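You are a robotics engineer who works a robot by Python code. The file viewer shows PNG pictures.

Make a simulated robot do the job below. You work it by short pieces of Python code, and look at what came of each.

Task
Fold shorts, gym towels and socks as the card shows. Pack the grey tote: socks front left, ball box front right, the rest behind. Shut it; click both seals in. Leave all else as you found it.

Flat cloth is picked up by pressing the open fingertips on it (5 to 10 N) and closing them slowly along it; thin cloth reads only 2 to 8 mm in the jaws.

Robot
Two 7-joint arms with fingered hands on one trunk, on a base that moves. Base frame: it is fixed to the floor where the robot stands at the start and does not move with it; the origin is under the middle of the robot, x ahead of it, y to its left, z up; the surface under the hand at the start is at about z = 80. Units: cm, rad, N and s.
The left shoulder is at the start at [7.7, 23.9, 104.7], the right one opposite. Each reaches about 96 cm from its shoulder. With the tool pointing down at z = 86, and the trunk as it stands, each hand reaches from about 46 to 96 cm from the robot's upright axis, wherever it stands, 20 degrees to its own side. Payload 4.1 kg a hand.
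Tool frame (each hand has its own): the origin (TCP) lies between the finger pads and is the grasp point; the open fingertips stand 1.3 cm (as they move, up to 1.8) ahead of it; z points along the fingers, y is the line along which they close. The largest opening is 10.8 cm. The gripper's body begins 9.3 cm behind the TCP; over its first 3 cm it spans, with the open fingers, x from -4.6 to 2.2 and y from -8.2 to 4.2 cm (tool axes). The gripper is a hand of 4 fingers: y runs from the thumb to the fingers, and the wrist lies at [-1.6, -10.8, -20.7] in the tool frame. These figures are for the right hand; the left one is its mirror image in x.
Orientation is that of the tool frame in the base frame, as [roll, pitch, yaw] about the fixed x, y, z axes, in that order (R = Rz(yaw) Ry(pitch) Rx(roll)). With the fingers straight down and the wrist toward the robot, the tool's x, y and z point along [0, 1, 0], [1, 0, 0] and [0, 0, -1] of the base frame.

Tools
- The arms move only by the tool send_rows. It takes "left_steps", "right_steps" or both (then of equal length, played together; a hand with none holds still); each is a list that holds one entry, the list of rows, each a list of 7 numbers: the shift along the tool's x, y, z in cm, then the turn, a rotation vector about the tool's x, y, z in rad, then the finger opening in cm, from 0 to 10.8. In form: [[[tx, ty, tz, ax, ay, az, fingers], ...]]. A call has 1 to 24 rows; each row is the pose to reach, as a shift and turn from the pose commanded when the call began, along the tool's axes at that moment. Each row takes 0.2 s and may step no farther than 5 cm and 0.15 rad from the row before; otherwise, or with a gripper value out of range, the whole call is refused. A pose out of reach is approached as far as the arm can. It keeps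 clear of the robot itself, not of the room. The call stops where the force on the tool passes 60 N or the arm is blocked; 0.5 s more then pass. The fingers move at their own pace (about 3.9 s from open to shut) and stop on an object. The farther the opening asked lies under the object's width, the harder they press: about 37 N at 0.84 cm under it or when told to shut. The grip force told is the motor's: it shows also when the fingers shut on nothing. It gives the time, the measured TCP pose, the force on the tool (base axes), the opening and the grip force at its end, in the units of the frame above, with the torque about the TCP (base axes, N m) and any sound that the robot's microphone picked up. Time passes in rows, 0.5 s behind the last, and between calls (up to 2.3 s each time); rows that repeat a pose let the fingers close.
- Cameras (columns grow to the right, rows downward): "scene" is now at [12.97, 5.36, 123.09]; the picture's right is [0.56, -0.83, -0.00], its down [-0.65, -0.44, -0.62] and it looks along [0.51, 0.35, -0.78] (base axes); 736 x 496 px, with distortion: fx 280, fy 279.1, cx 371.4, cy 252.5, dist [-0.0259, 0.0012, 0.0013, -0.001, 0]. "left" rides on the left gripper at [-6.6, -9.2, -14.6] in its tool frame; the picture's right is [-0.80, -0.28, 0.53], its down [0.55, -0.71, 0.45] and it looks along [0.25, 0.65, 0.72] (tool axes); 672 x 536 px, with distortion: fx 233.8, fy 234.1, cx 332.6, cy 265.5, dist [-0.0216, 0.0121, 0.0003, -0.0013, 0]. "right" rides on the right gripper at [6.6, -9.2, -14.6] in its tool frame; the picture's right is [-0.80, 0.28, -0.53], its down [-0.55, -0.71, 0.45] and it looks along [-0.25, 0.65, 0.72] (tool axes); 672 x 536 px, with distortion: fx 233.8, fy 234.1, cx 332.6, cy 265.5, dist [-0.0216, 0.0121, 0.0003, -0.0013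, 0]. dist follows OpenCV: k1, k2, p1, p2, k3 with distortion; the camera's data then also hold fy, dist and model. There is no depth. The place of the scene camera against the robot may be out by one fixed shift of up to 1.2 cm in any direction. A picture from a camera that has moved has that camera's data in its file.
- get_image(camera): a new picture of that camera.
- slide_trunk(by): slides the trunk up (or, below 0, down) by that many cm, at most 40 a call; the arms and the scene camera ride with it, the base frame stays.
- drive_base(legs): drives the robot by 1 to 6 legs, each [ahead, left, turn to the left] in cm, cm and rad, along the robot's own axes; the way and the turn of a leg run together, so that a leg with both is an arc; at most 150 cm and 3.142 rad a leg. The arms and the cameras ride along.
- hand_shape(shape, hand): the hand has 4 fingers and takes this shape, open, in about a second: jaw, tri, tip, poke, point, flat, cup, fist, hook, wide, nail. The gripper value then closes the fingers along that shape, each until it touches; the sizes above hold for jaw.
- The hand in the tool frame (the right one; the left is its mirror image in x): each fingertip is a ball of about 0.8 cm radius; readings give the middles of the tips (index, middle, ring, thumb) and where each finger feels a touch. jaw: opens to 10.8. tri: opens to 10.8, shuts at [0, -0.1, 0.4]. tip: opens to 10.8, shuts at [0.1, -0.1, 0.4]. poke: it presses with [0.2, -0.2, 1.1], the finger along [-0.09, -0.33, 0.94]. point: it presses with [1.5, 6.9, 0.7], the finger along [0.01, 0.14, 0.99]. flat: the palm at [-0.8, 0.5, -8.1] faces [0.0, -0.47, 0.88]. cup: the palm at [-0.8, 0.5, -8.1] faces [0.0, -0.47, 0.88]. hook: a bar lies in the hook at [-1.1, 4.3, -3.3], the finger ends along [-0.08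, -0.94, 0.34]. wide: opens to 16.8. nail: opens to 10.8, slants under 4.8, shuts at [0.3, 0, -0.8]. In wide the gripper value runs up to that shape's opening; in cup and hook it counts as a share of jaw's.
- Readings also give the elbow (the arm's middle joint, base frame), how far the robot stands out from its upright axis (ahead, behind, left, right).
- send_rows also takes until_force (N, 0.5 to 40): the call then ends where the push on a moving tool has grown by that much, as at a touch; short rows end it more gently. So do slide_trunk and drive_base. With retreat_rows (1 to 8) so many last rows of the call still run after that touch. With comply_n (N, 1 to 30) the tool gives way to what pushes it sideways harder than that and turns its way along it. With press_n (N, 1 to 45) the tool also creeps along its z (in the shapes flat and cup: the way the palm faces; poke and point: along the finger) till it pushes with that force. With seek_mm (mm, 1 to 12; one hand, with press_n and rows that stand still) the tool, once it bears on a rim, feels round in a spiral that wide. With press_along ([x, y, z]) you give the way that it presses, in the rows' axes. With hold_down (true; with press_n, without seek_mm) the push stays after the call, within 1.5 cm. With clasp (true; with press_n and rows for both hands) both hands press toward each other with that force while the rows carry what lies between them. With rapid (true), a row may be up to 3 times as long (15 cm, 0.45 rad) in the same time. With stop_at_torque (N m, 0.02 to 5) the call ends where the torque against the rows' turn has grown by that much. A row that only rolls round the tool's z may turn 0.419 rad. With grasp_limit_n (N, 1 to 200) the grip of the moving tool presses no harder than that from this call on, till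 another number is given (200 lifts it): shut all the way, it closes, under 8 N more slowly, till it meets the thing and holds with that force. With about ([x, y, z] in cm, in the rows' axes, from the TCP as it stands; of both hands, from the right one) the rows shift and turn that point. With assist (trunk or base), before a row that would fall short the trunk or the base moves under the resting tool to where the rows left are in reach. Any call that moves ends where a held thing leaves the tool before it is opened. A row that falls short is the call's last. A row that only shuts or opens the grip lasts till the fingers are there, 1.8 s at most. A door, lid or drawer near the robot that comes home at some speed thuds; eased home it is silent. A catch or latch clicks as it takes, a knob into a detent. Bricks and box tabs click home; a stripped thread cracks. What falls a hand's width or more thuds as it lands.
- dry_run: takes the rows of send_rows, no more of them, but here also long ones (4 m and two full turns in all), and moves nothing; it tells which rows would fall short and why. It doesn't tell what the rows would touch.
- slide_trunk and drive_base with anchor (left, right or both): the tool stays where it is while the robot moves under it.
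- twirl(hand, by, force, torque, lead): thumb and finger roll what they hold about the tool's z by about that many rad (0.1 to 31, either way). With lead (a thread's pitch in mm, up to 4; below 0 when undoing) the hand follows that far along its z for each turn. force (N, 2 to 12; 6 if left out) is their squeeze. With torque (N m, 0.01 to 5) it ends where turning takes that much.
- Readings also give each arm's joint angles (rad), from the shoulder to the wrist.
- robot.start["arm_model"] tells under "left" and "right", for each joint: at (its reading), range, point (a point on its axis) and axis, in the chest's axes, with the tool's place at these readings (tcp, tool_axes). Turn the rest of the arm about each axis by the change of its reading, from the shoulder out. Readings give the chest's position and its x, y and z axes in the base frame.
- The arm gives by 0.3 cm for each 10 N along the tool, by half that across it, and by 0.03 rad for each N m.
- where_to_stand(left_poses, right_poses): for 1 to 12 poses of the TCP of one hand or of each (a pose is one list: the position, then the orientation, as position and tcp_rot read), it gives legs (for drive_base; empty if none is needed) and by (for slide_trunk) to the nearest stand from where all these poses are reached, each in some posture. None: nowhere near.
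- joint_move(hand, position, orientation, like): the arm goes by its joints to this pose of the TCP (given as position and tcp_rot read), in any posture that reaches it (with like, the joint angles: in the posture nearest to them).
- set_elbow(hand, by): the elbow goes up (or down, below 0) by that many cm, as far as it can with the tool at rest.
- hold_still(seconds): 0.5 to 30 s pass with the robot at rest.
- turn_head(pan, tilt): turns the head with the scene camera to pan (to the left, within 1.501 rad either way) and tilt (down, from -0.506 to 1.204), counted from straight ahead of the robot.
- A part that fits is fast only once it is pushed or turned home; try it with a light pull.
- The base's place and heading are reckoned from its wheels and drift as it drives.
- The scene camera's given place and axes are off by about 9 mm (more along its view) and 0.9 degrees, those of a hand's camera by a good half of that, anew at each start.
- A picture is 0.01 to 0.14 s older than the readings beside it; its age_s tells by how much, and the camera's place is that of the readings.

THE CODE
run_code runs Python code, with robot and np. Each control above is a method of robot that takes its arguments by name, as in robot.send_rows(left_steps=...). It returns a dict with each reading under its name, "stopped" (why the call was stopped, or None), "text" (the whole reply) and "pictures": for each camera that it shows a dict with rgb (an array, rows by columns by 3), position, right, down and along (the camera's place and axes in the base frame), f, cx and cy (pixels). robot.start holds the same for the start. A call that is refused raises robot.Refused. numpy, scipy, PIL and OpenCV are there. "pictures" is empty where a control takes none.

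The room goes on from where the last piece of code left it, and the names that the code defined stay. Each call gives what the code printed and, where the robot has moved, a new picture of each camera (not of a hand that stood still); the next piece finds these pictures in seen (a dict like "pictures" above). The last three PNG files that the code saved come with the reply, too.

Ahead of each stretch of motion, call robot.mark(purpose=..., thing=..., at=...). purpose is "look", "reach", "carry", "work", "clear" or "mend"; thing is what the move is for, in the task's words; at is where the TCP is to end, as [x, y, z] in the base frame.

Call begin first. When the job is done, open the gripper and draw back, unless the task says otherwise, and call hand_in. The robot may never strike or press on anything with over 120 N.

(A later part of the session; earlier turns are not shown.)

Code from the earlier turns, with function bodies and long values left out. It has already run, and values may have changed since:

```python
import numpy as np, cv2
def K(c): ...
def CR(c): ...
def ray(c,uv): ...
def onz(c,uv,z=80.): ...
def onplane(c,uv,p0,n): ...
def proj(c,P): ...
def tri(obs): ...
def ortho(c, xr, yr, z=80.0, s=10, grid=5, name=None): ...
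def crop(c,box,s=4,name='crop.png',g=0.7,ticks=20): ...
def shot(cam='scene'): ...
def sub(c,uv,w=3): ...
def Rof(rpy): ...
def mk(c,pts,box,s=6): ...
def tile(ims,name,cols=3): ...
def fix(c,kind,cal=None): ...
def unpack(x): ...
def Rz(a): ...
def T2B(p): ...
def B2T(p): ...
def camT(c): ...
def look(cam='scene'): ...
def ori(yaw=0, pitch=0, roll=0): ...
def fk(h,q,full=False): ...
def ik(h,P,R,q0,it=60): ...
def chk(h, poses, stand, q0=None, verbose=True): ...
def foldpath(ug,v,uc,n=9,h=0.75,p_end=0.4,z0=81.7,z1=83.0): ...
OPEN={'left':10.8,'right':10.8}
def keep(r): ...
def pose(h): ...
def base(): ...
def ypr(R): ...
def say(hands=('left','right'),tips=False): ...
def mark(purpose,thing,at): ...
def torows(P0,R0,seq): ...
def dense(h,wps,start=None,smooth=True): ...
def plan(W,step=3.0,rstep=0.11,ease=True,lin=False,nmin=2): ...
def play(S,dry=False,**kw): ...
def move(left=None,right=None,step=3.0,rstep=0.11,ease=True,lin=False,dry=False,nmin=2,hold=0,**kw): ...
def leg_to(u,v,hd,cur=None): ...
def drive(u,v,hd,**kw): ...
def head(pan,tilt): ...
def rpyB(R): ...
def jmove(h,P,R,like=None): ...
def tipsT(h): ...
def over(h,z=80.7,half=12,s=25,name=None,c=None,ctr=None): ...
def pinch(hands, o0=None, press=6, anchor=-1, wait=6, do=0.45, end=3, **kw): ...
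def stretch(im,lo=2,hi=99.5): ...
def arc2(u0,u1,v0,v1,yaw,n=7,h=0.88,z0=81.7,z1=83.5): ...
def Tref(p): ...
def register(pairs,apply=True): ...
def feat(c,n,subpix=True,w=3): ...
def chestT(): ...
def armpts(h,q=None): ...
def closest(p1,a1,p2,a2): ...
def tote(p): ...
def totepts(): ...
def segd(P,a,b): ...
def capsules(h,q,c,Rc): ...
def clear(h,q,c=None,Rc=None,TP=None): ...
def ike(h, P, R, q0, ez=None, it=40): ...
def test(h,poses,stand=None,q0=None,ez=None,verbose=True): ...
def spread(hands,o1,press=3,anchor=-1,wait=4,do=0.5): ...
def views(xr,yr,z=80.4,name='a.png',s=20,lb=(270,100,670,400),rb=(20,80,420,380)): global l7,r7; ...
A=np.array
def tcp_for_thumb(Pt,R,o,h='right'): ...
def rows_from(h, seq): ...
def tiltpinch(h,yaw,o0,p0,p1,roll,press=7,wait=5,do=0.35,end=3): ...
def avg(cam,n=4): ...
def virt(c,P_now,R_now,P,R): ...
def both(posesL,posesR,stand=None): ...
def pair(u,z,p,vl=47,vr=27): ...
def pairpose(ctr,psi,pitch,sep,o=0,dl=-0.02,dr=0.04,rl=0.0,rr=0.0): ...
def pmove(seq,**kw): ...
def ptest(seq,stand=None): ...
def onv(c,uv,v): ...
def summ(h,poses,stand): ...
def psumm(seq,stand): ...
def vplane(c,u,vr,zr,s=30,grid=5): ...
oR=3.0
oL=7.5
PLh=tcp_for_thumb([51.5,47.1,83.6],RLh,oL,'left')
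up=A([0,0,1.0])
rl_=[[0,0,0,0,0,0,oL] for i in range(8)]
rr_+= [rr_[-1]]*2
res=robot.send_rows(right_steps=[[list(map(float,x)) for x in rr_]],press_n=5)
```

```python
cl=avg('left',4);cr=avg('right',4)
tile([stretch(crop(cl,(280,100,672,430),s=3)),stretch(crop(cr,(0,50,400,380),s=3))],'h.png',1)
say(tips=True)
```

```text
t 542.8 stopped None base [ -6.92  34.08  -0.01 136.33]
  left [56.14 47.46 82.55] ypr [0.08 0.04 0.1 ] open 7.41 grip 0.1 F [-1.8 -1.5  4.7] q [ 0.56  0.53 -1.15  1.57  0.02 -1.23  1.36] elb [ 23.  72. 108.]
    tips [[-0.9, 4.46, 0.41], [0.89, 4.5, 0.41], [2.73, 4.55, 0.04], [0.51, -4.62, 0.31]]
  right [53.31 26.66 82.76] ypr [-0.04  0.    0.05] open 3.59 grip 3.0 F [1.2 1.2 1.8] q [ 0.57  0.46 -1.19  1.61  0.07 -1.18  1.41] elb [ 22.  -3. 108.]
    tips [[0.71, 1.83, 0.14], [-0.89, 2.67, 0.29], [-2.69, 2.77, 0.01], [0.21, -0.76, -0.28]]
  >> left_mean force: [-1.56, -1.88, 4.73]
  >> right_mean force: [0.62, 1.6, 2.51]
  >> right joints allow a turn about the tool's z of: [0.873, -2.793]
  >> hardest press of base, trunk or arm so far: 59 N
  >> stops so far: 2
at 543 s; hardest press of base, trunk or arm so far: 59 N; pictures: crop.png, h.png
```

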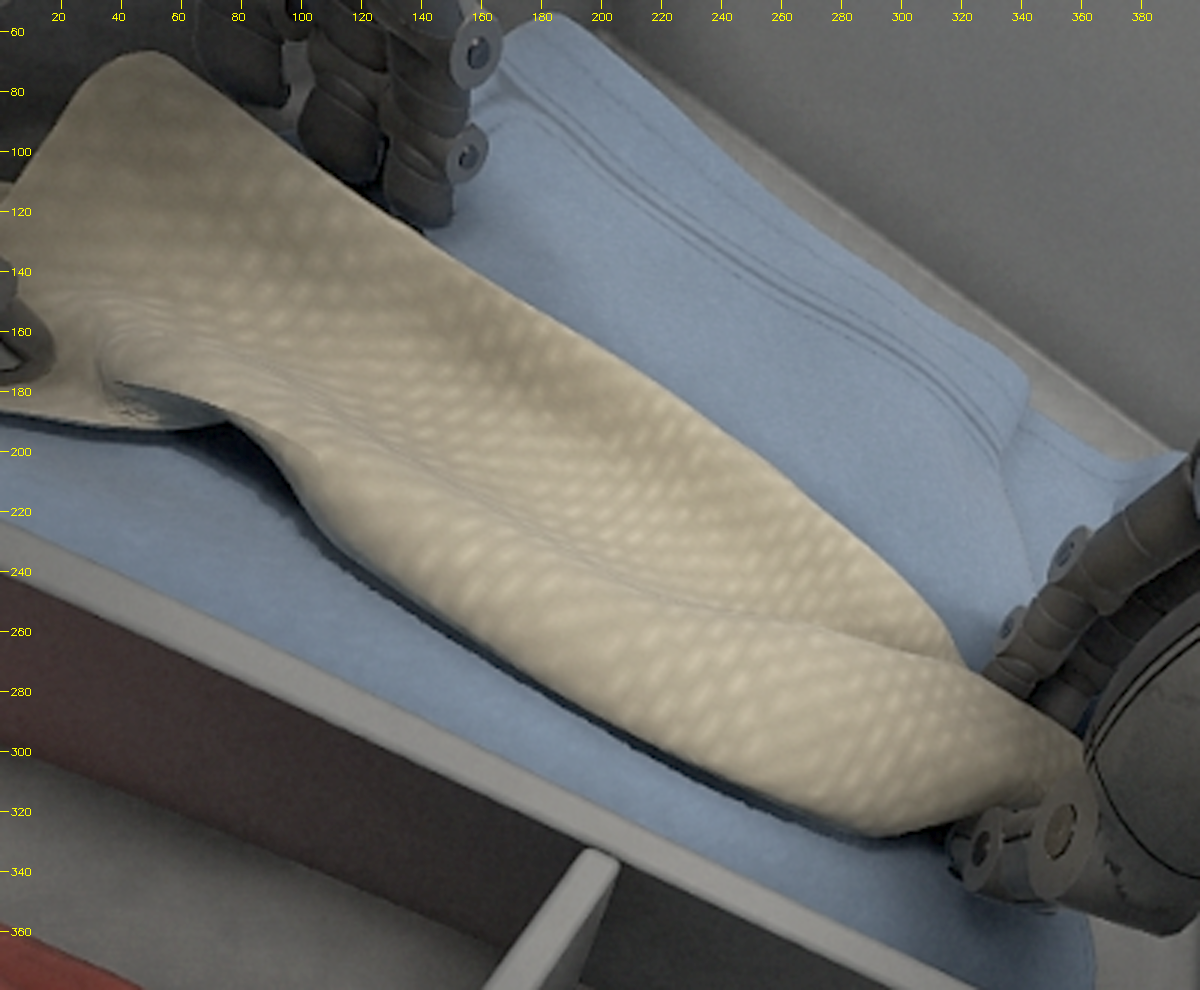

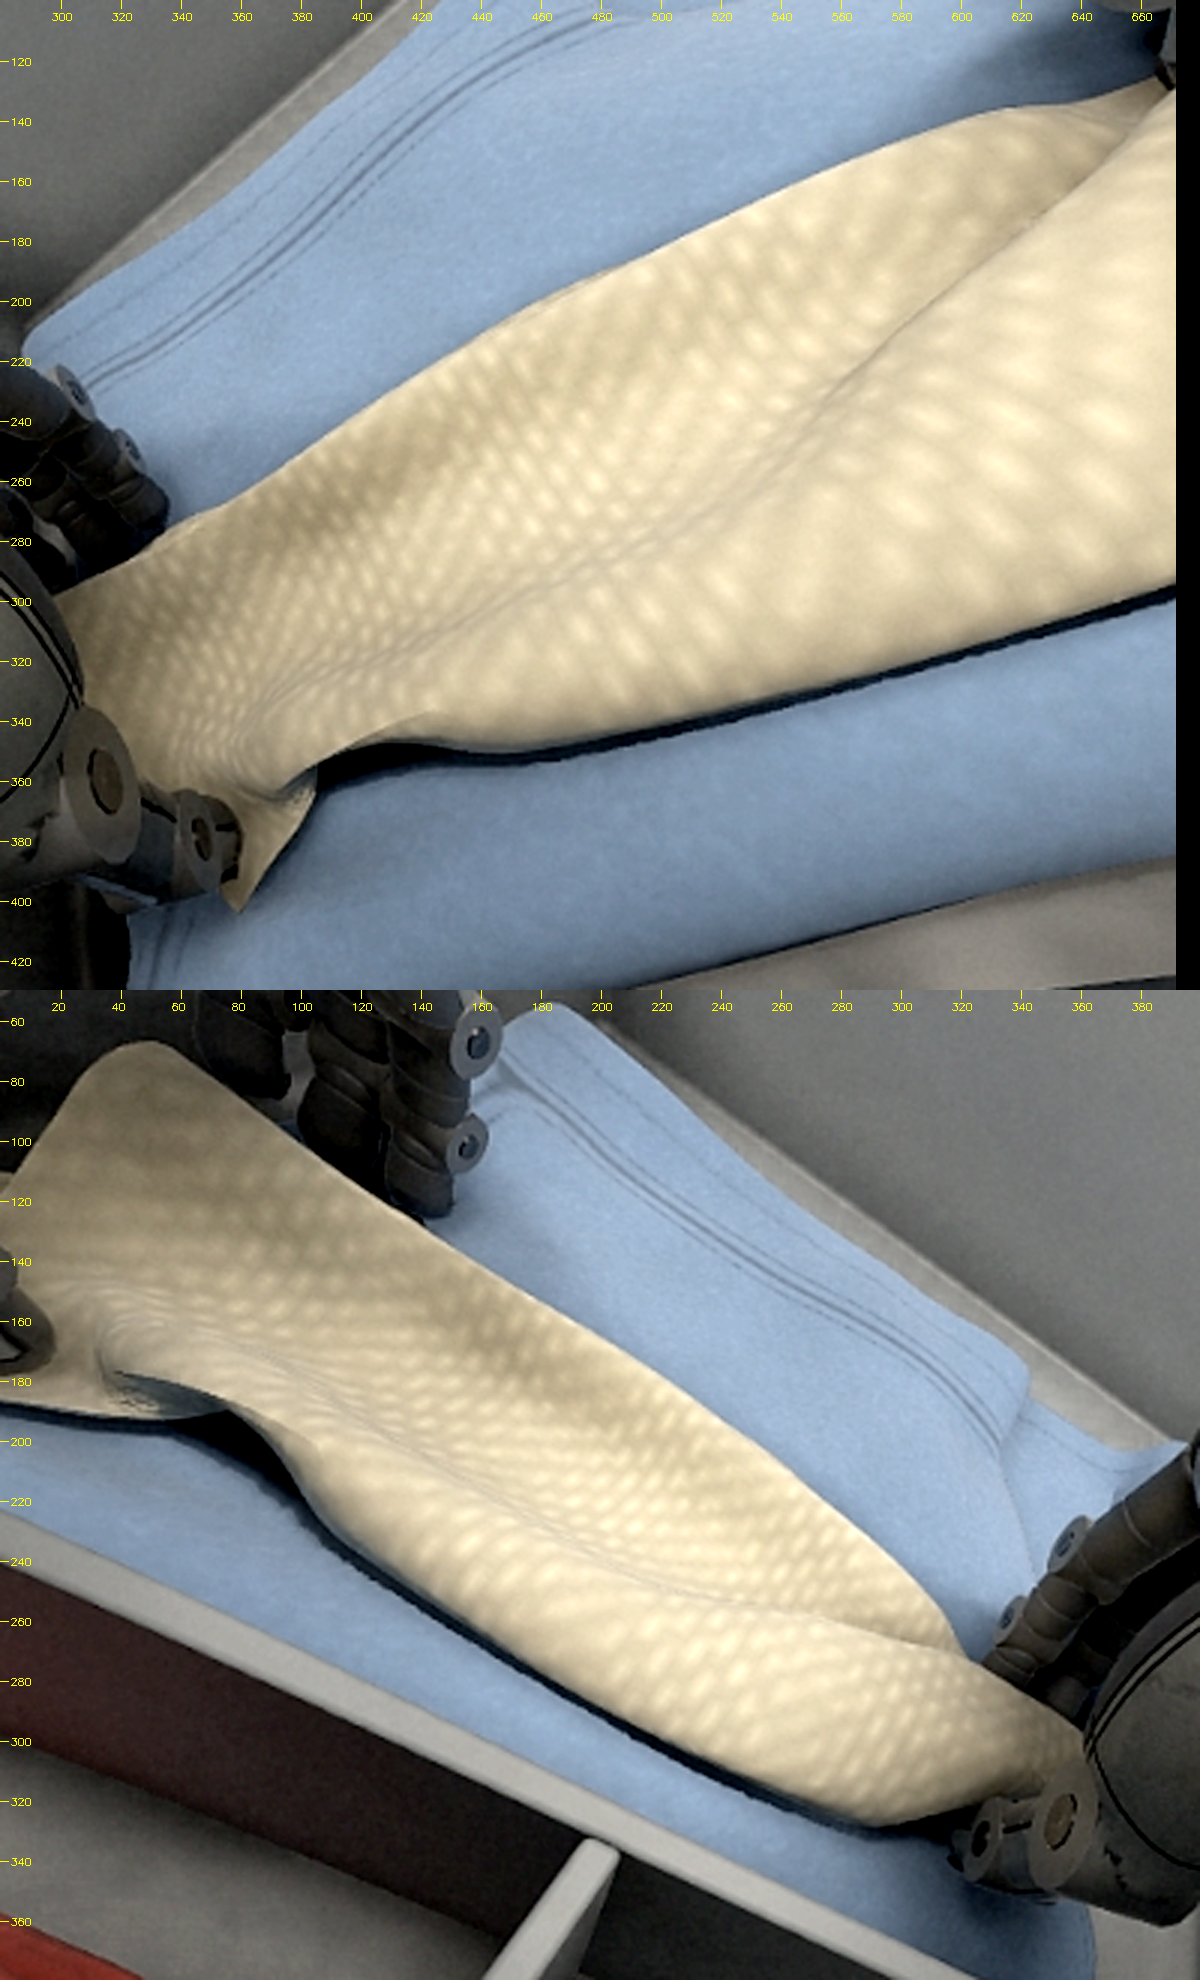

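```python
mark('mend','white gym towel',[52.9,26.7,84])
rr_=[[0,-0.4*f,-1.2*f,0,0,0,5.2+0.6*f] for f in np.linspace(0,1,11)[1:]]
res=robot.send_rows(right_steps=[[list(map(float,x)) for x in rr_]]);keep(res);OPEN['right']=5.8
say(tips=True)
```

```text
t 545.8 stopped None base [ -6.92  34.08  -0.01 136.33]
  left [56.13 47.46 82.56] ypr [0.08 0.04 0.1 ] open 7.54 grip 0.1 F [-1.8 -1.6  4.9] q [ 0.56  0.53 -1.15  1.57  0.02 -1.23  1.36] elb [ 23.  72. 108.]
    tips [[-0.83, 4.61, 0.37], [0.89, 4.5, 0.41], [2.73, 4.55, 0.04], [0.44, -4.54, 0.31]]
  right [52.95 26.61 83.93] ypr [-0.04  0.    0.05] open 5.72 grip 0.0 F [ 0.5  0.2 -0.5] q [ 0.57  0.47 -1.18  1.66  0.07 -1.21  1.4 ] elb [ 22.  -3. 108.]
    tips [[0.87, 3.67, 0.33], [-0.93, 3.58, 0.46], [-2.81, 3.72, -0.01], [-0.39, -3.69, 0.28]]
  >> right joints allow a turn about the tool's z of: [1.047, -2.967]
  >> hardest press of base, trunk or arm so far: 59 N
  >> stops so far: 2
at 546 s; hardest press of base, trunk or arm so far: 59 N; pictures: scene, right
```

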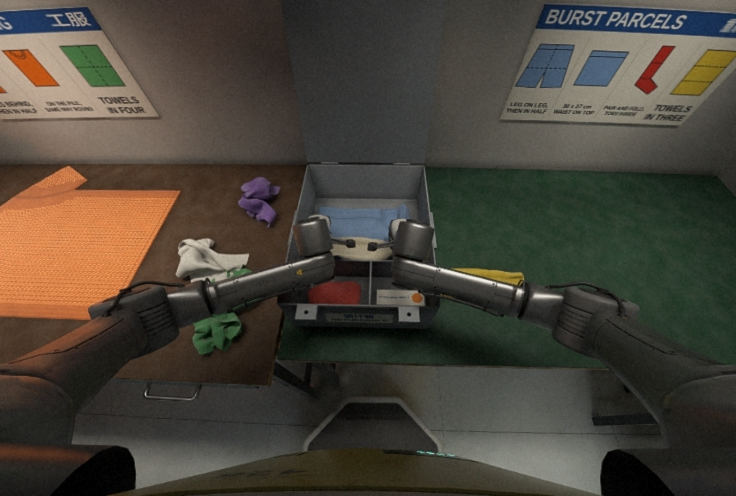

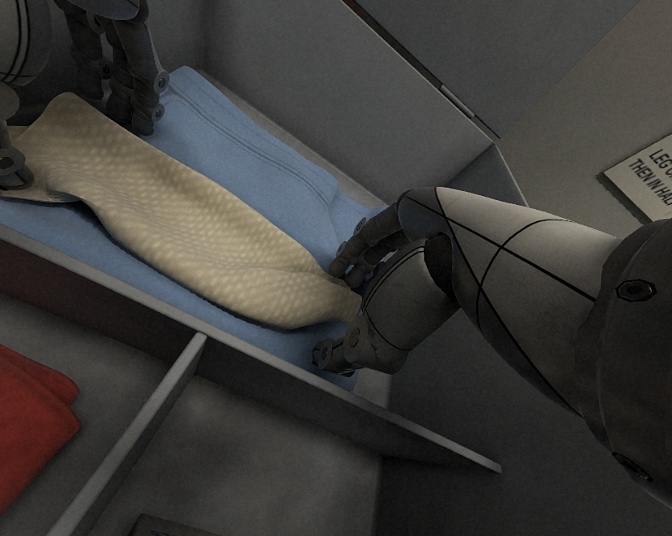

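```python
PL,RL=pose('left');PR,RR=pose('right')
mark('mend','white gym towel',[54,35,96])
res=move(left=[(PL+[0,-0.1,3],RL,7.5),(A([54.5,44.5,97]),ori(0,0.05,0),6.5)],right=[(PR+[0.2,0,3],RR,5.8),(A([54,26.8,97]),ori(0,0.05,0),6.5)],step=2.0)
say()
cl=avg('left',6);cr=avg('right',6)
a=ortho(cl,(44,66),(20,54),z=83.0,s=40);b=ortho(cr,(44,66),(20,54),z=83.0,s=40)
tile([stretch(a),stretch(b)],'o.png',1)
```

```text
t 548.2 stopped None base [ -6.92  34.08  -0.01 136.23]
  left [54.49 44.56 96.69] ypr [0.01 0.05 0.01] open 6.53 grip 0.1 F [ 0.5 -2.1 -1.5] q [ 0.63  0.62 -1.03  1.97  0.18 -1.47  1.28] elb [ 25.  75. 112.]
  right [54.   26.74 96.95] ypr [-0.01  0.05  0.  ] open 6.34 grip 0.0 F [0.1 1.9 0.6] q [ 0.7   0.53 -1.1   1.93  0.18 -1.5   1.32] elb [ 26.  -5. 112.]
  >> left joints allow a turn about the tool's z of: [4.363, -0.524]
  >> right joints allow a turn about the tool's z of: [0.524, -4.363]
  >> hardest press of base, trunk or arm so far: 59 N
  >> stops so far: 2
at 548 s; hardest press of base, trunk or arm so far: 59 N; pictures: scene, right, left, o.png
```

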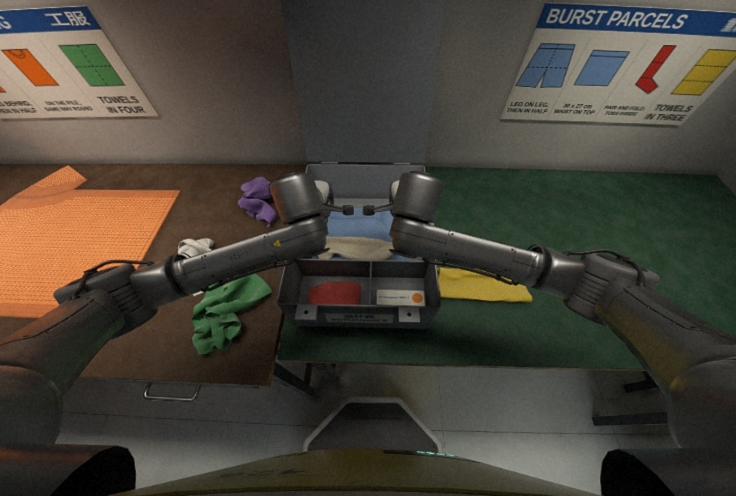

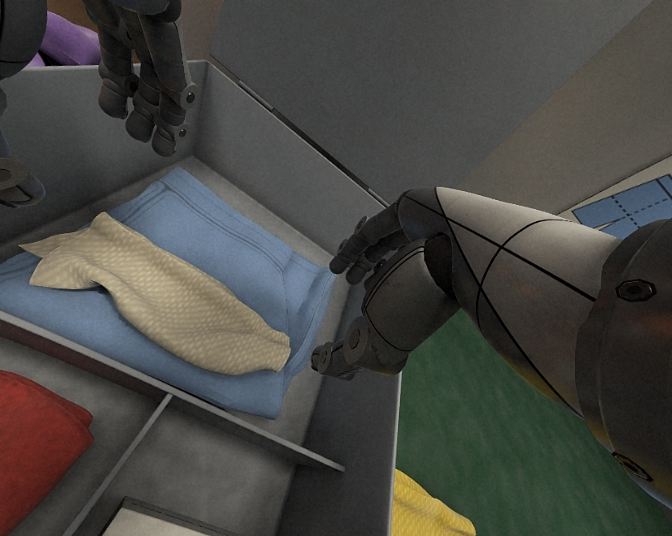

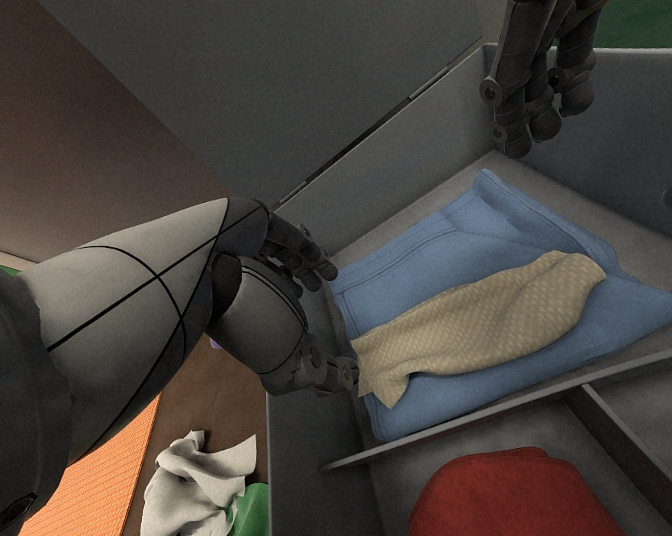

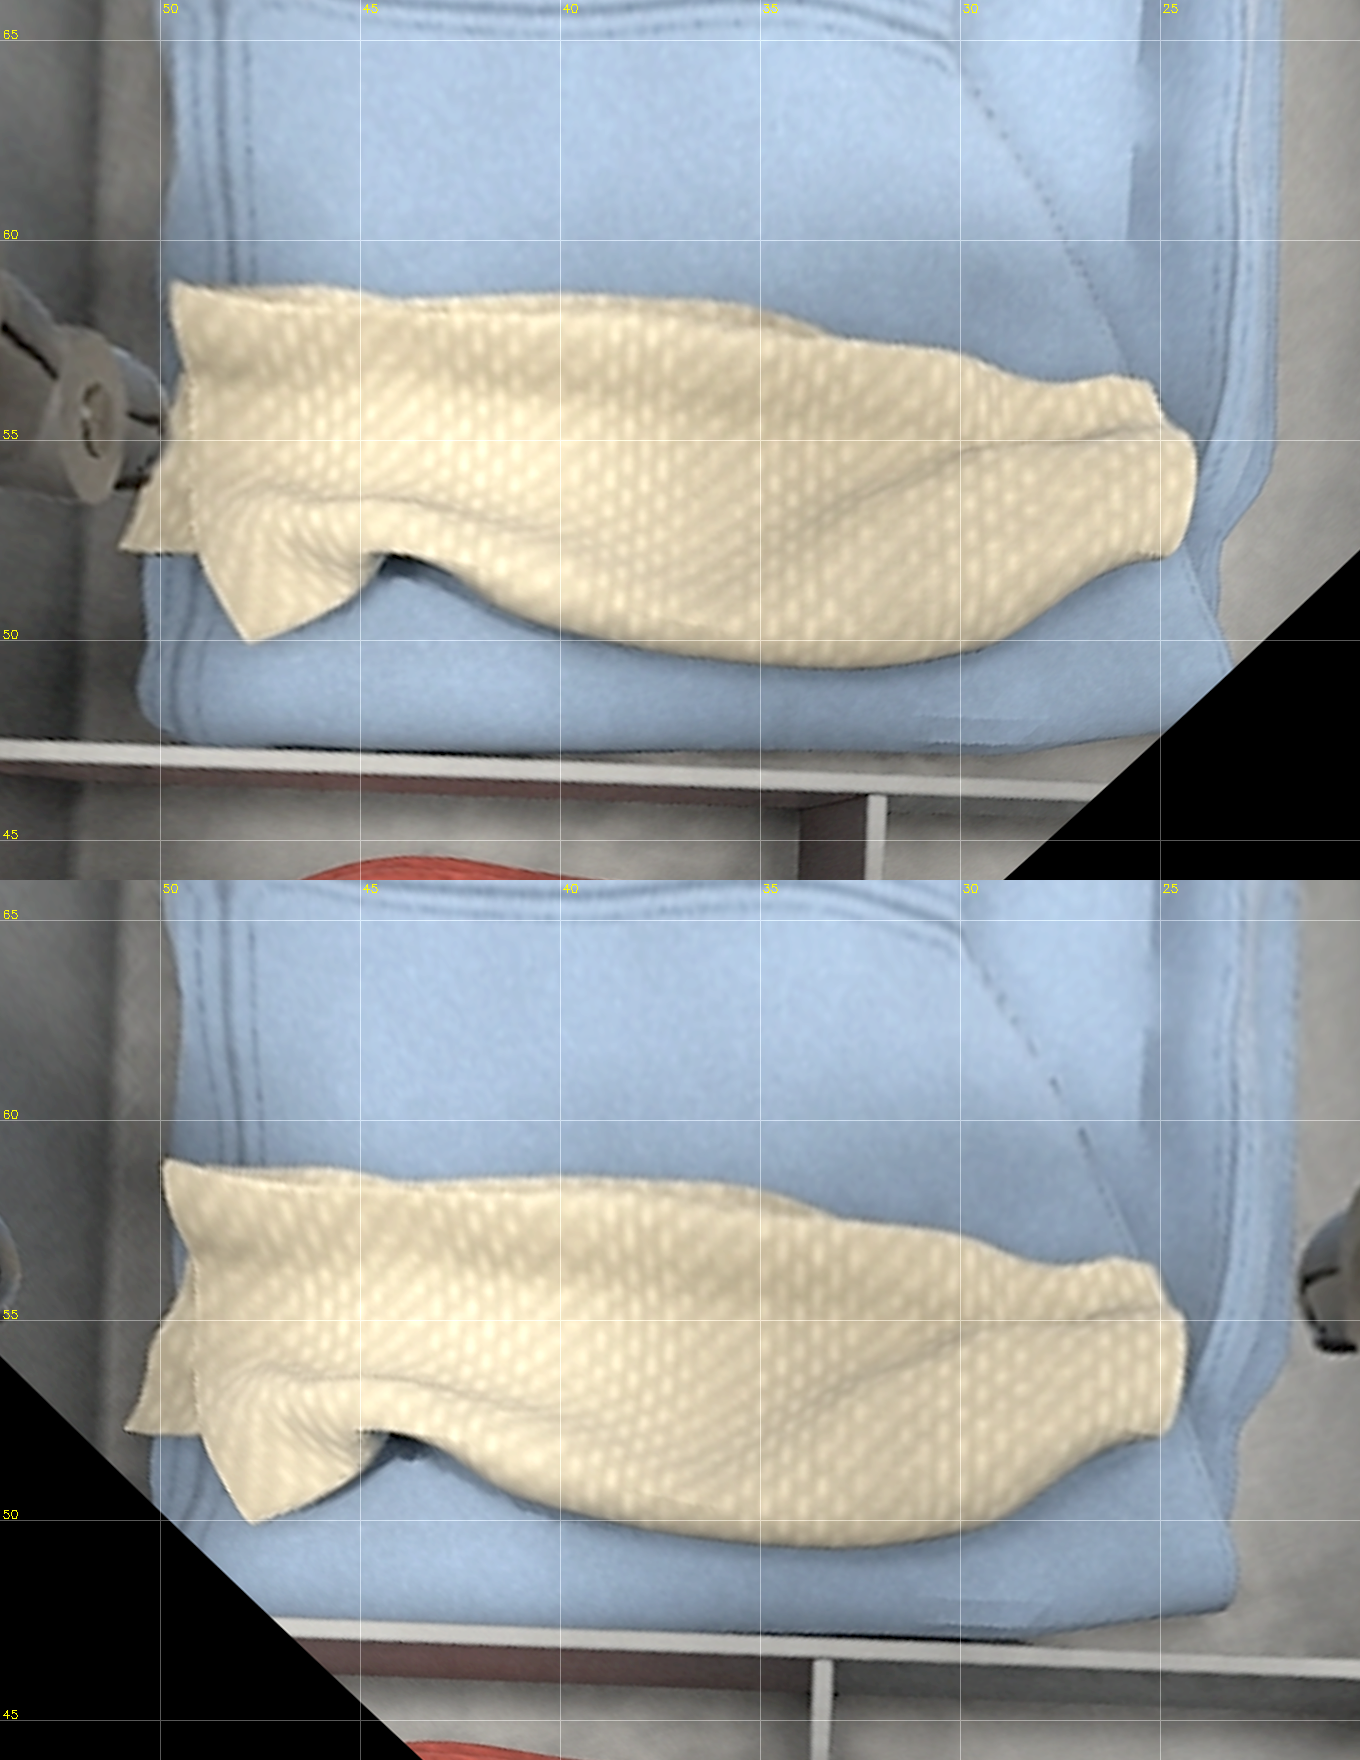

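```python
RLh=ori(0.0,0.0,0.04);oL=2.7
PLh=tcp_for_thumb([52.0,45.3,82.6],RLh,oL,'left')
RRh=ori(0.1,0.0,-0.06);oR=2.3
PRh=tcp_for_thumb([52.1,26.8,83.45],RRh,oR,'right')
print(PLh,PRh)
test('left',[(PLh,RLh)]);test('right',[(PRh,RRh)])
mark('mend','white gym towel',(PLh+PRh)/2)
res=move(left=[(PLh+up*6,RLh,oL),(PLh+up*3,RLh,oL)],right=[(PRh+up*6,RRh,oR),(PRh+up*2.5,RRh,oR)],step=1.6,hold=1)
say(tips=True)
cl=avg('left',3);cr=avg('right',3)
tile([stretch(crop(cl,(280,100,672,430),s=3)),stretch(crop(cr,(0,50,400,380),s=3))],'h.png',1)
```

```text
[54.15 44.99 82.89] [54.01 27.31 83.73]
left [54.15 44.99 82.89] err 0.0 margin 0.81 j5 elbow [ 23.  72. 108.] clear fore 2.0 fore 2.0
right [54.01 27.31 83.73] err 0.0 margin 0.81 j5 elbow [ 25.  -2. 109.] clear fore 2.7 fore 2.7
t 550.9 stopped None base [ -6.92  34.08  -0.01 136.27]
  left [54.16 44.95 85.91] ypr [-0.    0.01  0.04] open 2.86 grip 0.1 F [-0.8 -2.2  0.2] q [ 0.56  0.56 -1.13  1.73  0.1  -1.27  1.3 ] elb [ 23.  73. 109.]
    tips [[-0.81, 2.15, 0.41], [1.02, 2.14, 0.35], [2.72, 2.12, 0.01], [0.13, -2.19, 0.28]]
  right [54.   27.34 86.28] ypr [ 0.1  -0.   -0.06] open 2.26 grip 0.0 F [1.1 0.1 1.2] q [ 0.66  0.48 -1.22  1.68  0.14 -1.26  1.26] elb [ 25.  -3. 110.]
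    tips [[0.76, 1.95, 0.44], [-0.89, 1.9, 0.39], [-2.68, 2.02, 0.01], [-0.07, -2.06, 0.36]]
  >> left joints allow a turn about the tool's z of: [1.222, -0.349]
  >> right joints allow a turn about the tool's z of: [0.524, -1.222]
  >> hardest press of base, trunk or arm so far: 59 N
  >> stops so far: 2
at 551 s; hardest press of base, trunk or arm so far: 59 N; pictures: scene, right, left, crop.png, h.png
```

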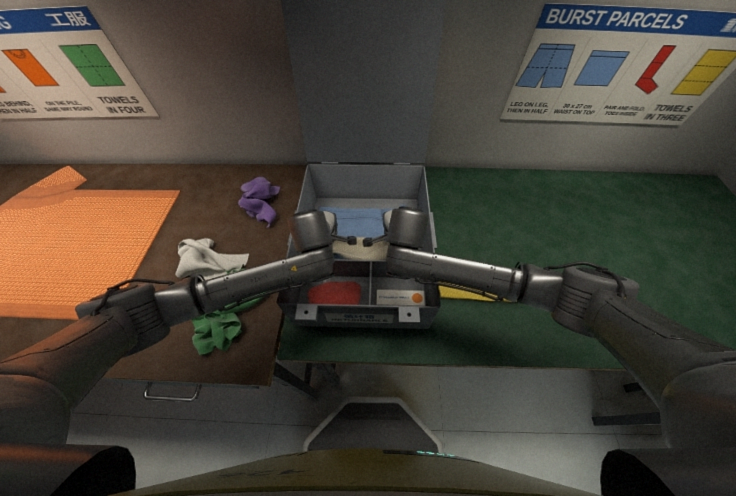

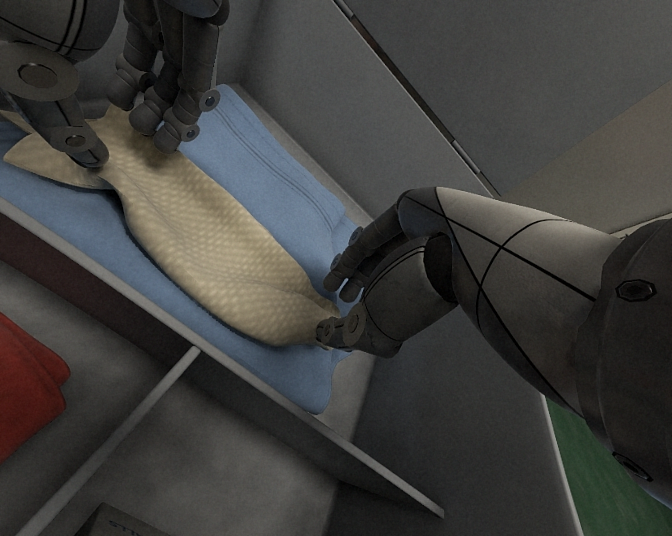

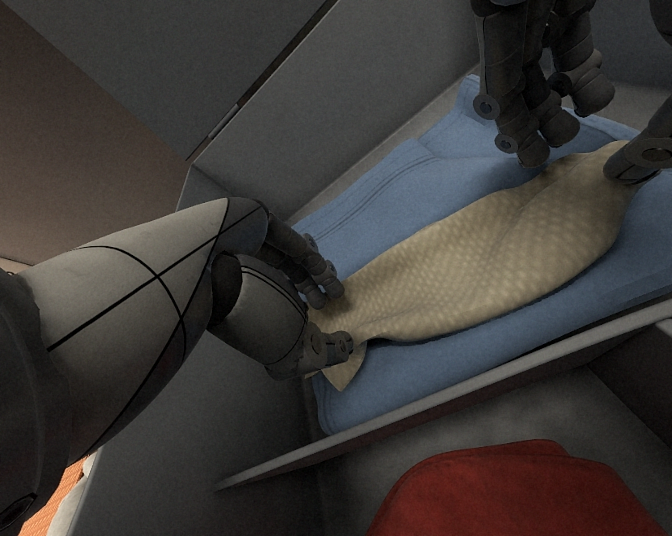

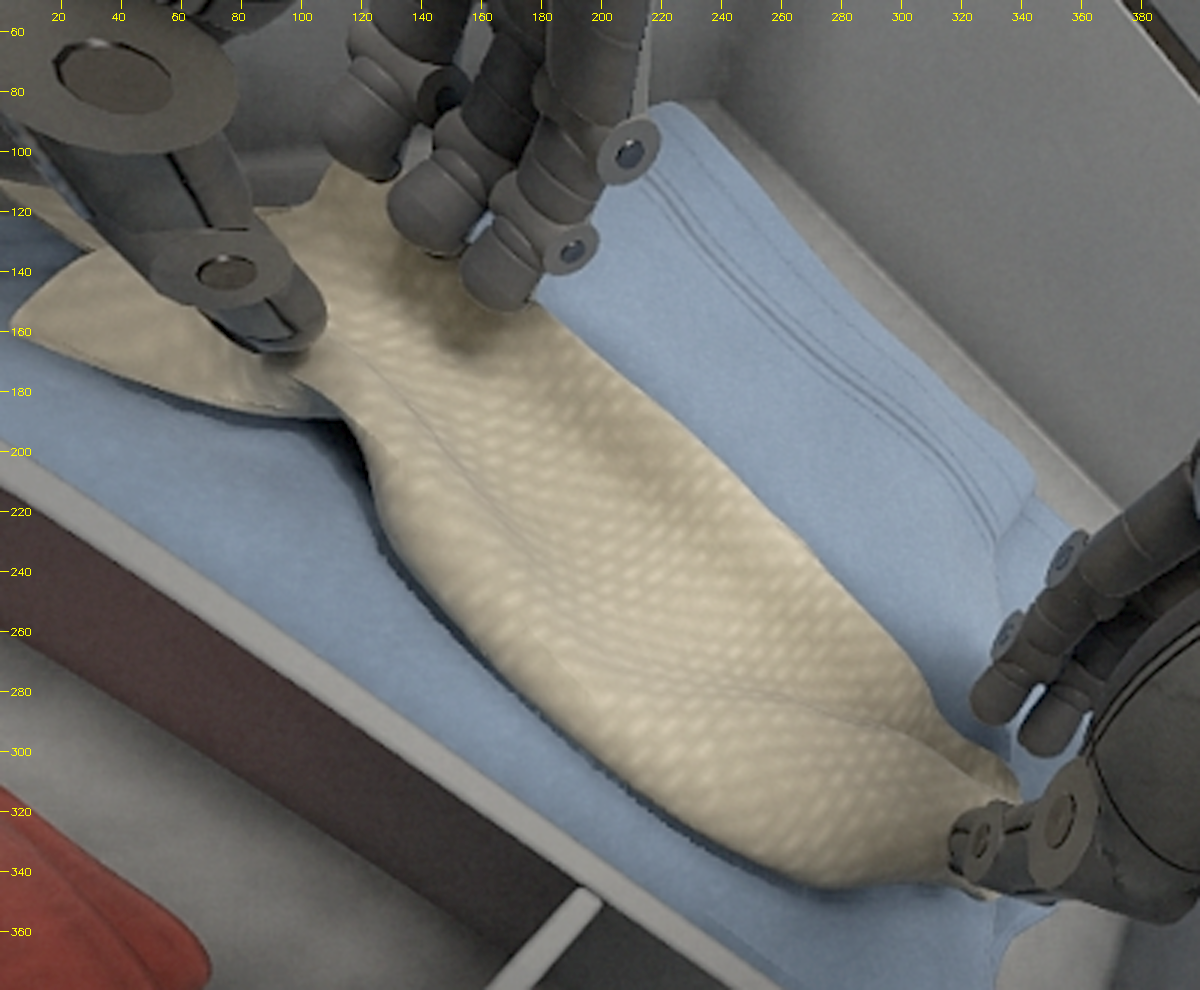

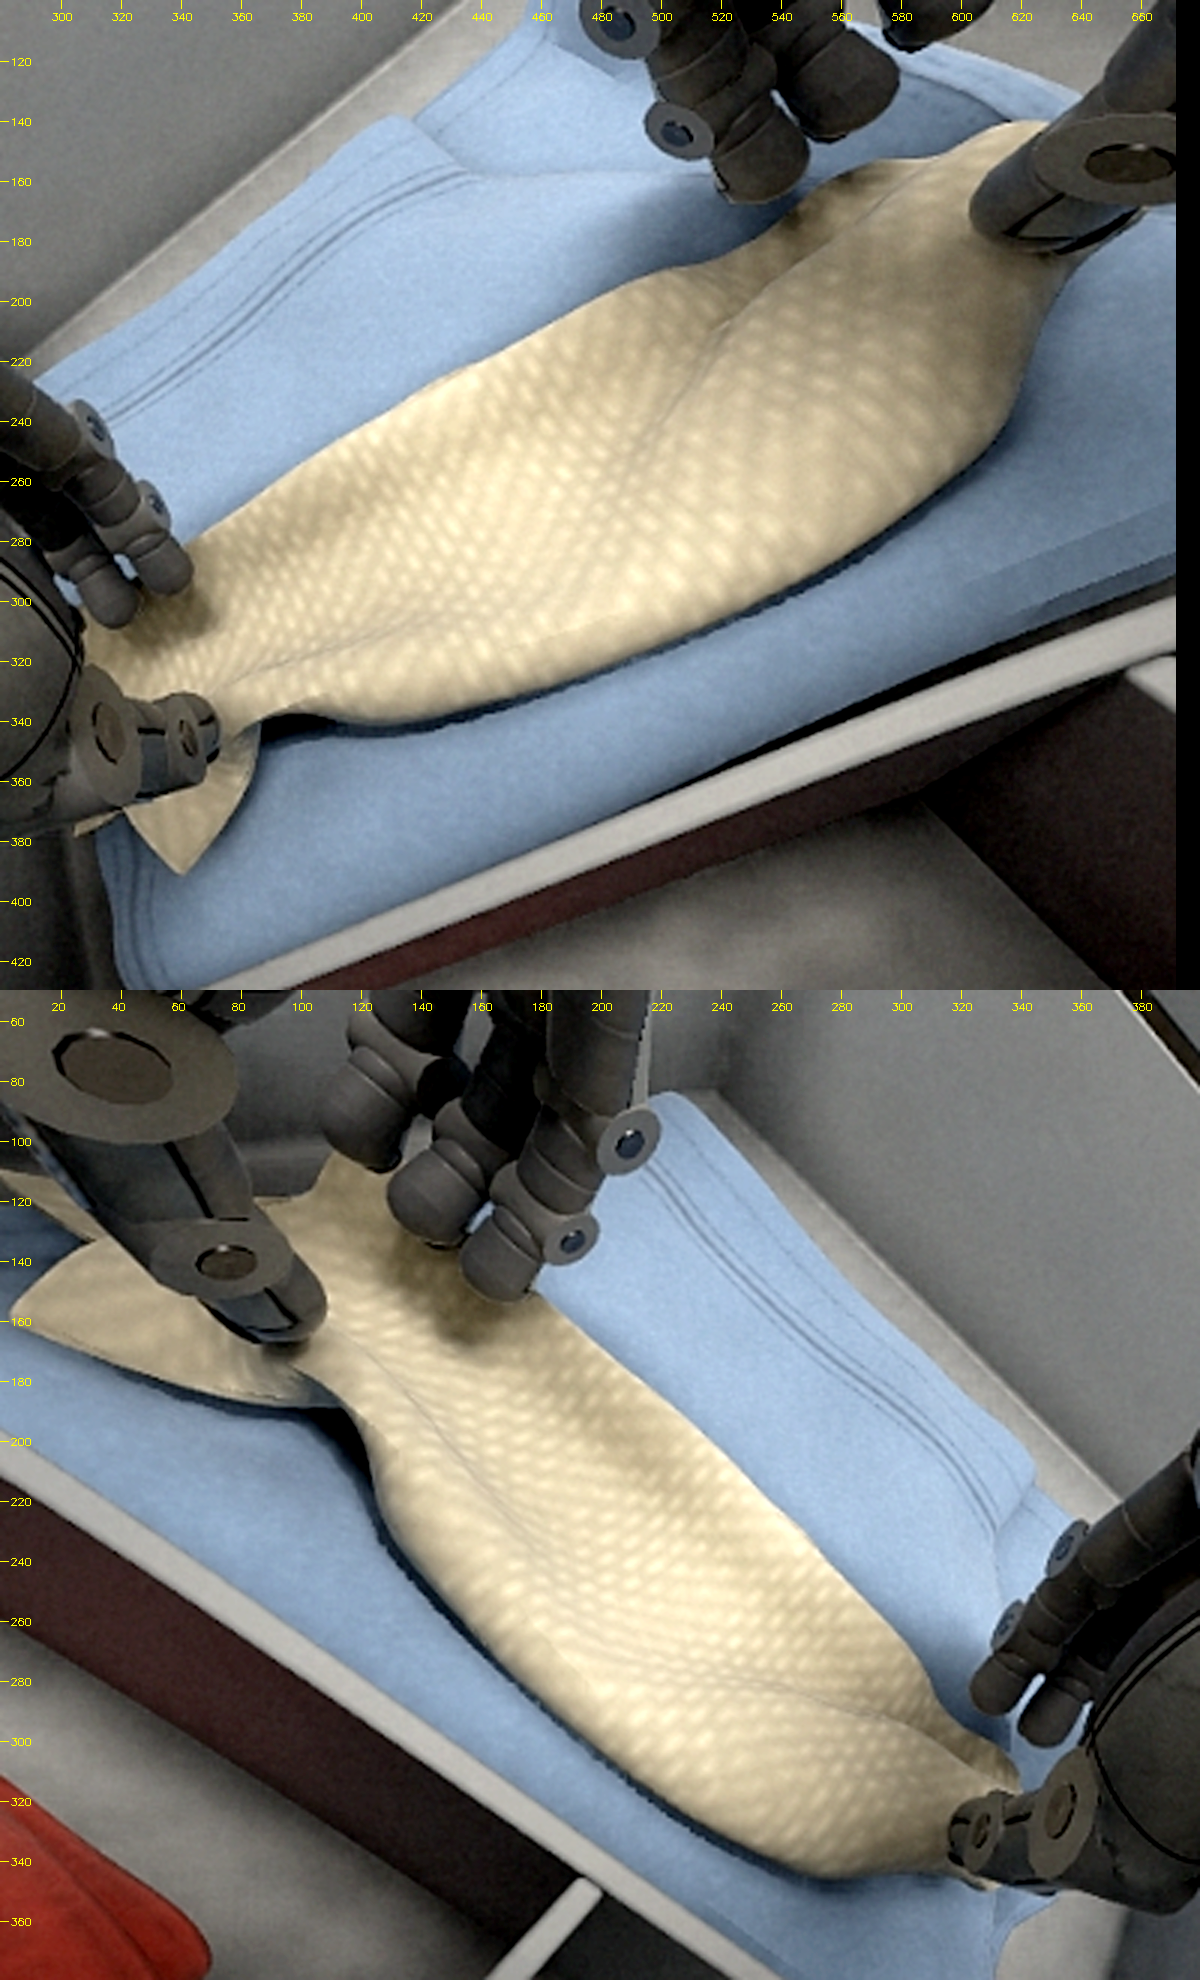

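```python
PRh=PRh+A([-0.25,0.1,0]);
res=move(left=[(PLh+[-0.2,0.2,0],RLh,oL)],right=[(PRh,RRh,oR)],step=0.6,hold=2)
say(tips=True)
cl=avg('left',3);cr=avg('right',3)
tile([stretch(crop(cl,(280,80,672,410),s=3)),stretch(crop(cr,(0,50,400,380),s=3))],'h.png',1)
```

```text
t 553.3 stopped None base [ -6.92  34.08  -0.01 136.27]
  left [53.94 45.16 82.95] ypr [-0.   -0.    0.04] open 2.39 grip 0.1 F [-0.4 -1.   2.6] q [ 0.54  0.54 -1.14  1.66  0.08 -1.2   1.3 ] elb [ 22.  73. 108.]
    tips [[-0.81, 2.1, 0.55], [1.02, 2.14, 0.35], [2.72, 2.12, 0.01], [0.03, -2.15, 0.41]]
  right [53.72 27.37 83.69] ypr [ 0.1  -0.   -0.07] open 2.52 grip 2.6 F [1.2 1.3 0.3] q [ 0.64  0.46 -1.24  1.61  0.1  -1.21  1.27] elb [ 24.  -2. 109.]
    tips [[0.76, 1.95, 0.44], [-0.89, 1.9, 0.39], [-2.68, 2.02, 0.01], [-0.13, -1.93, 0.34]]
  >> left_mean force: [-0.2, -0.92, 2.1]
  >> right_mean force: [1.0, 1.58, 0.36]
  >> left joints allow a turn about the tool's z of: [1.222, -0.349]
  >> right joints allow a turn about the tool's z of: [0.524, -1.222]
  >> hardest press of base, trunk or arm so far: 59 N
  >> stops so far: 2
at 554 s; hardest press of base, trunk or arm so far: 59 N; pictures: scene, right, left, crop.png, h.png
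```

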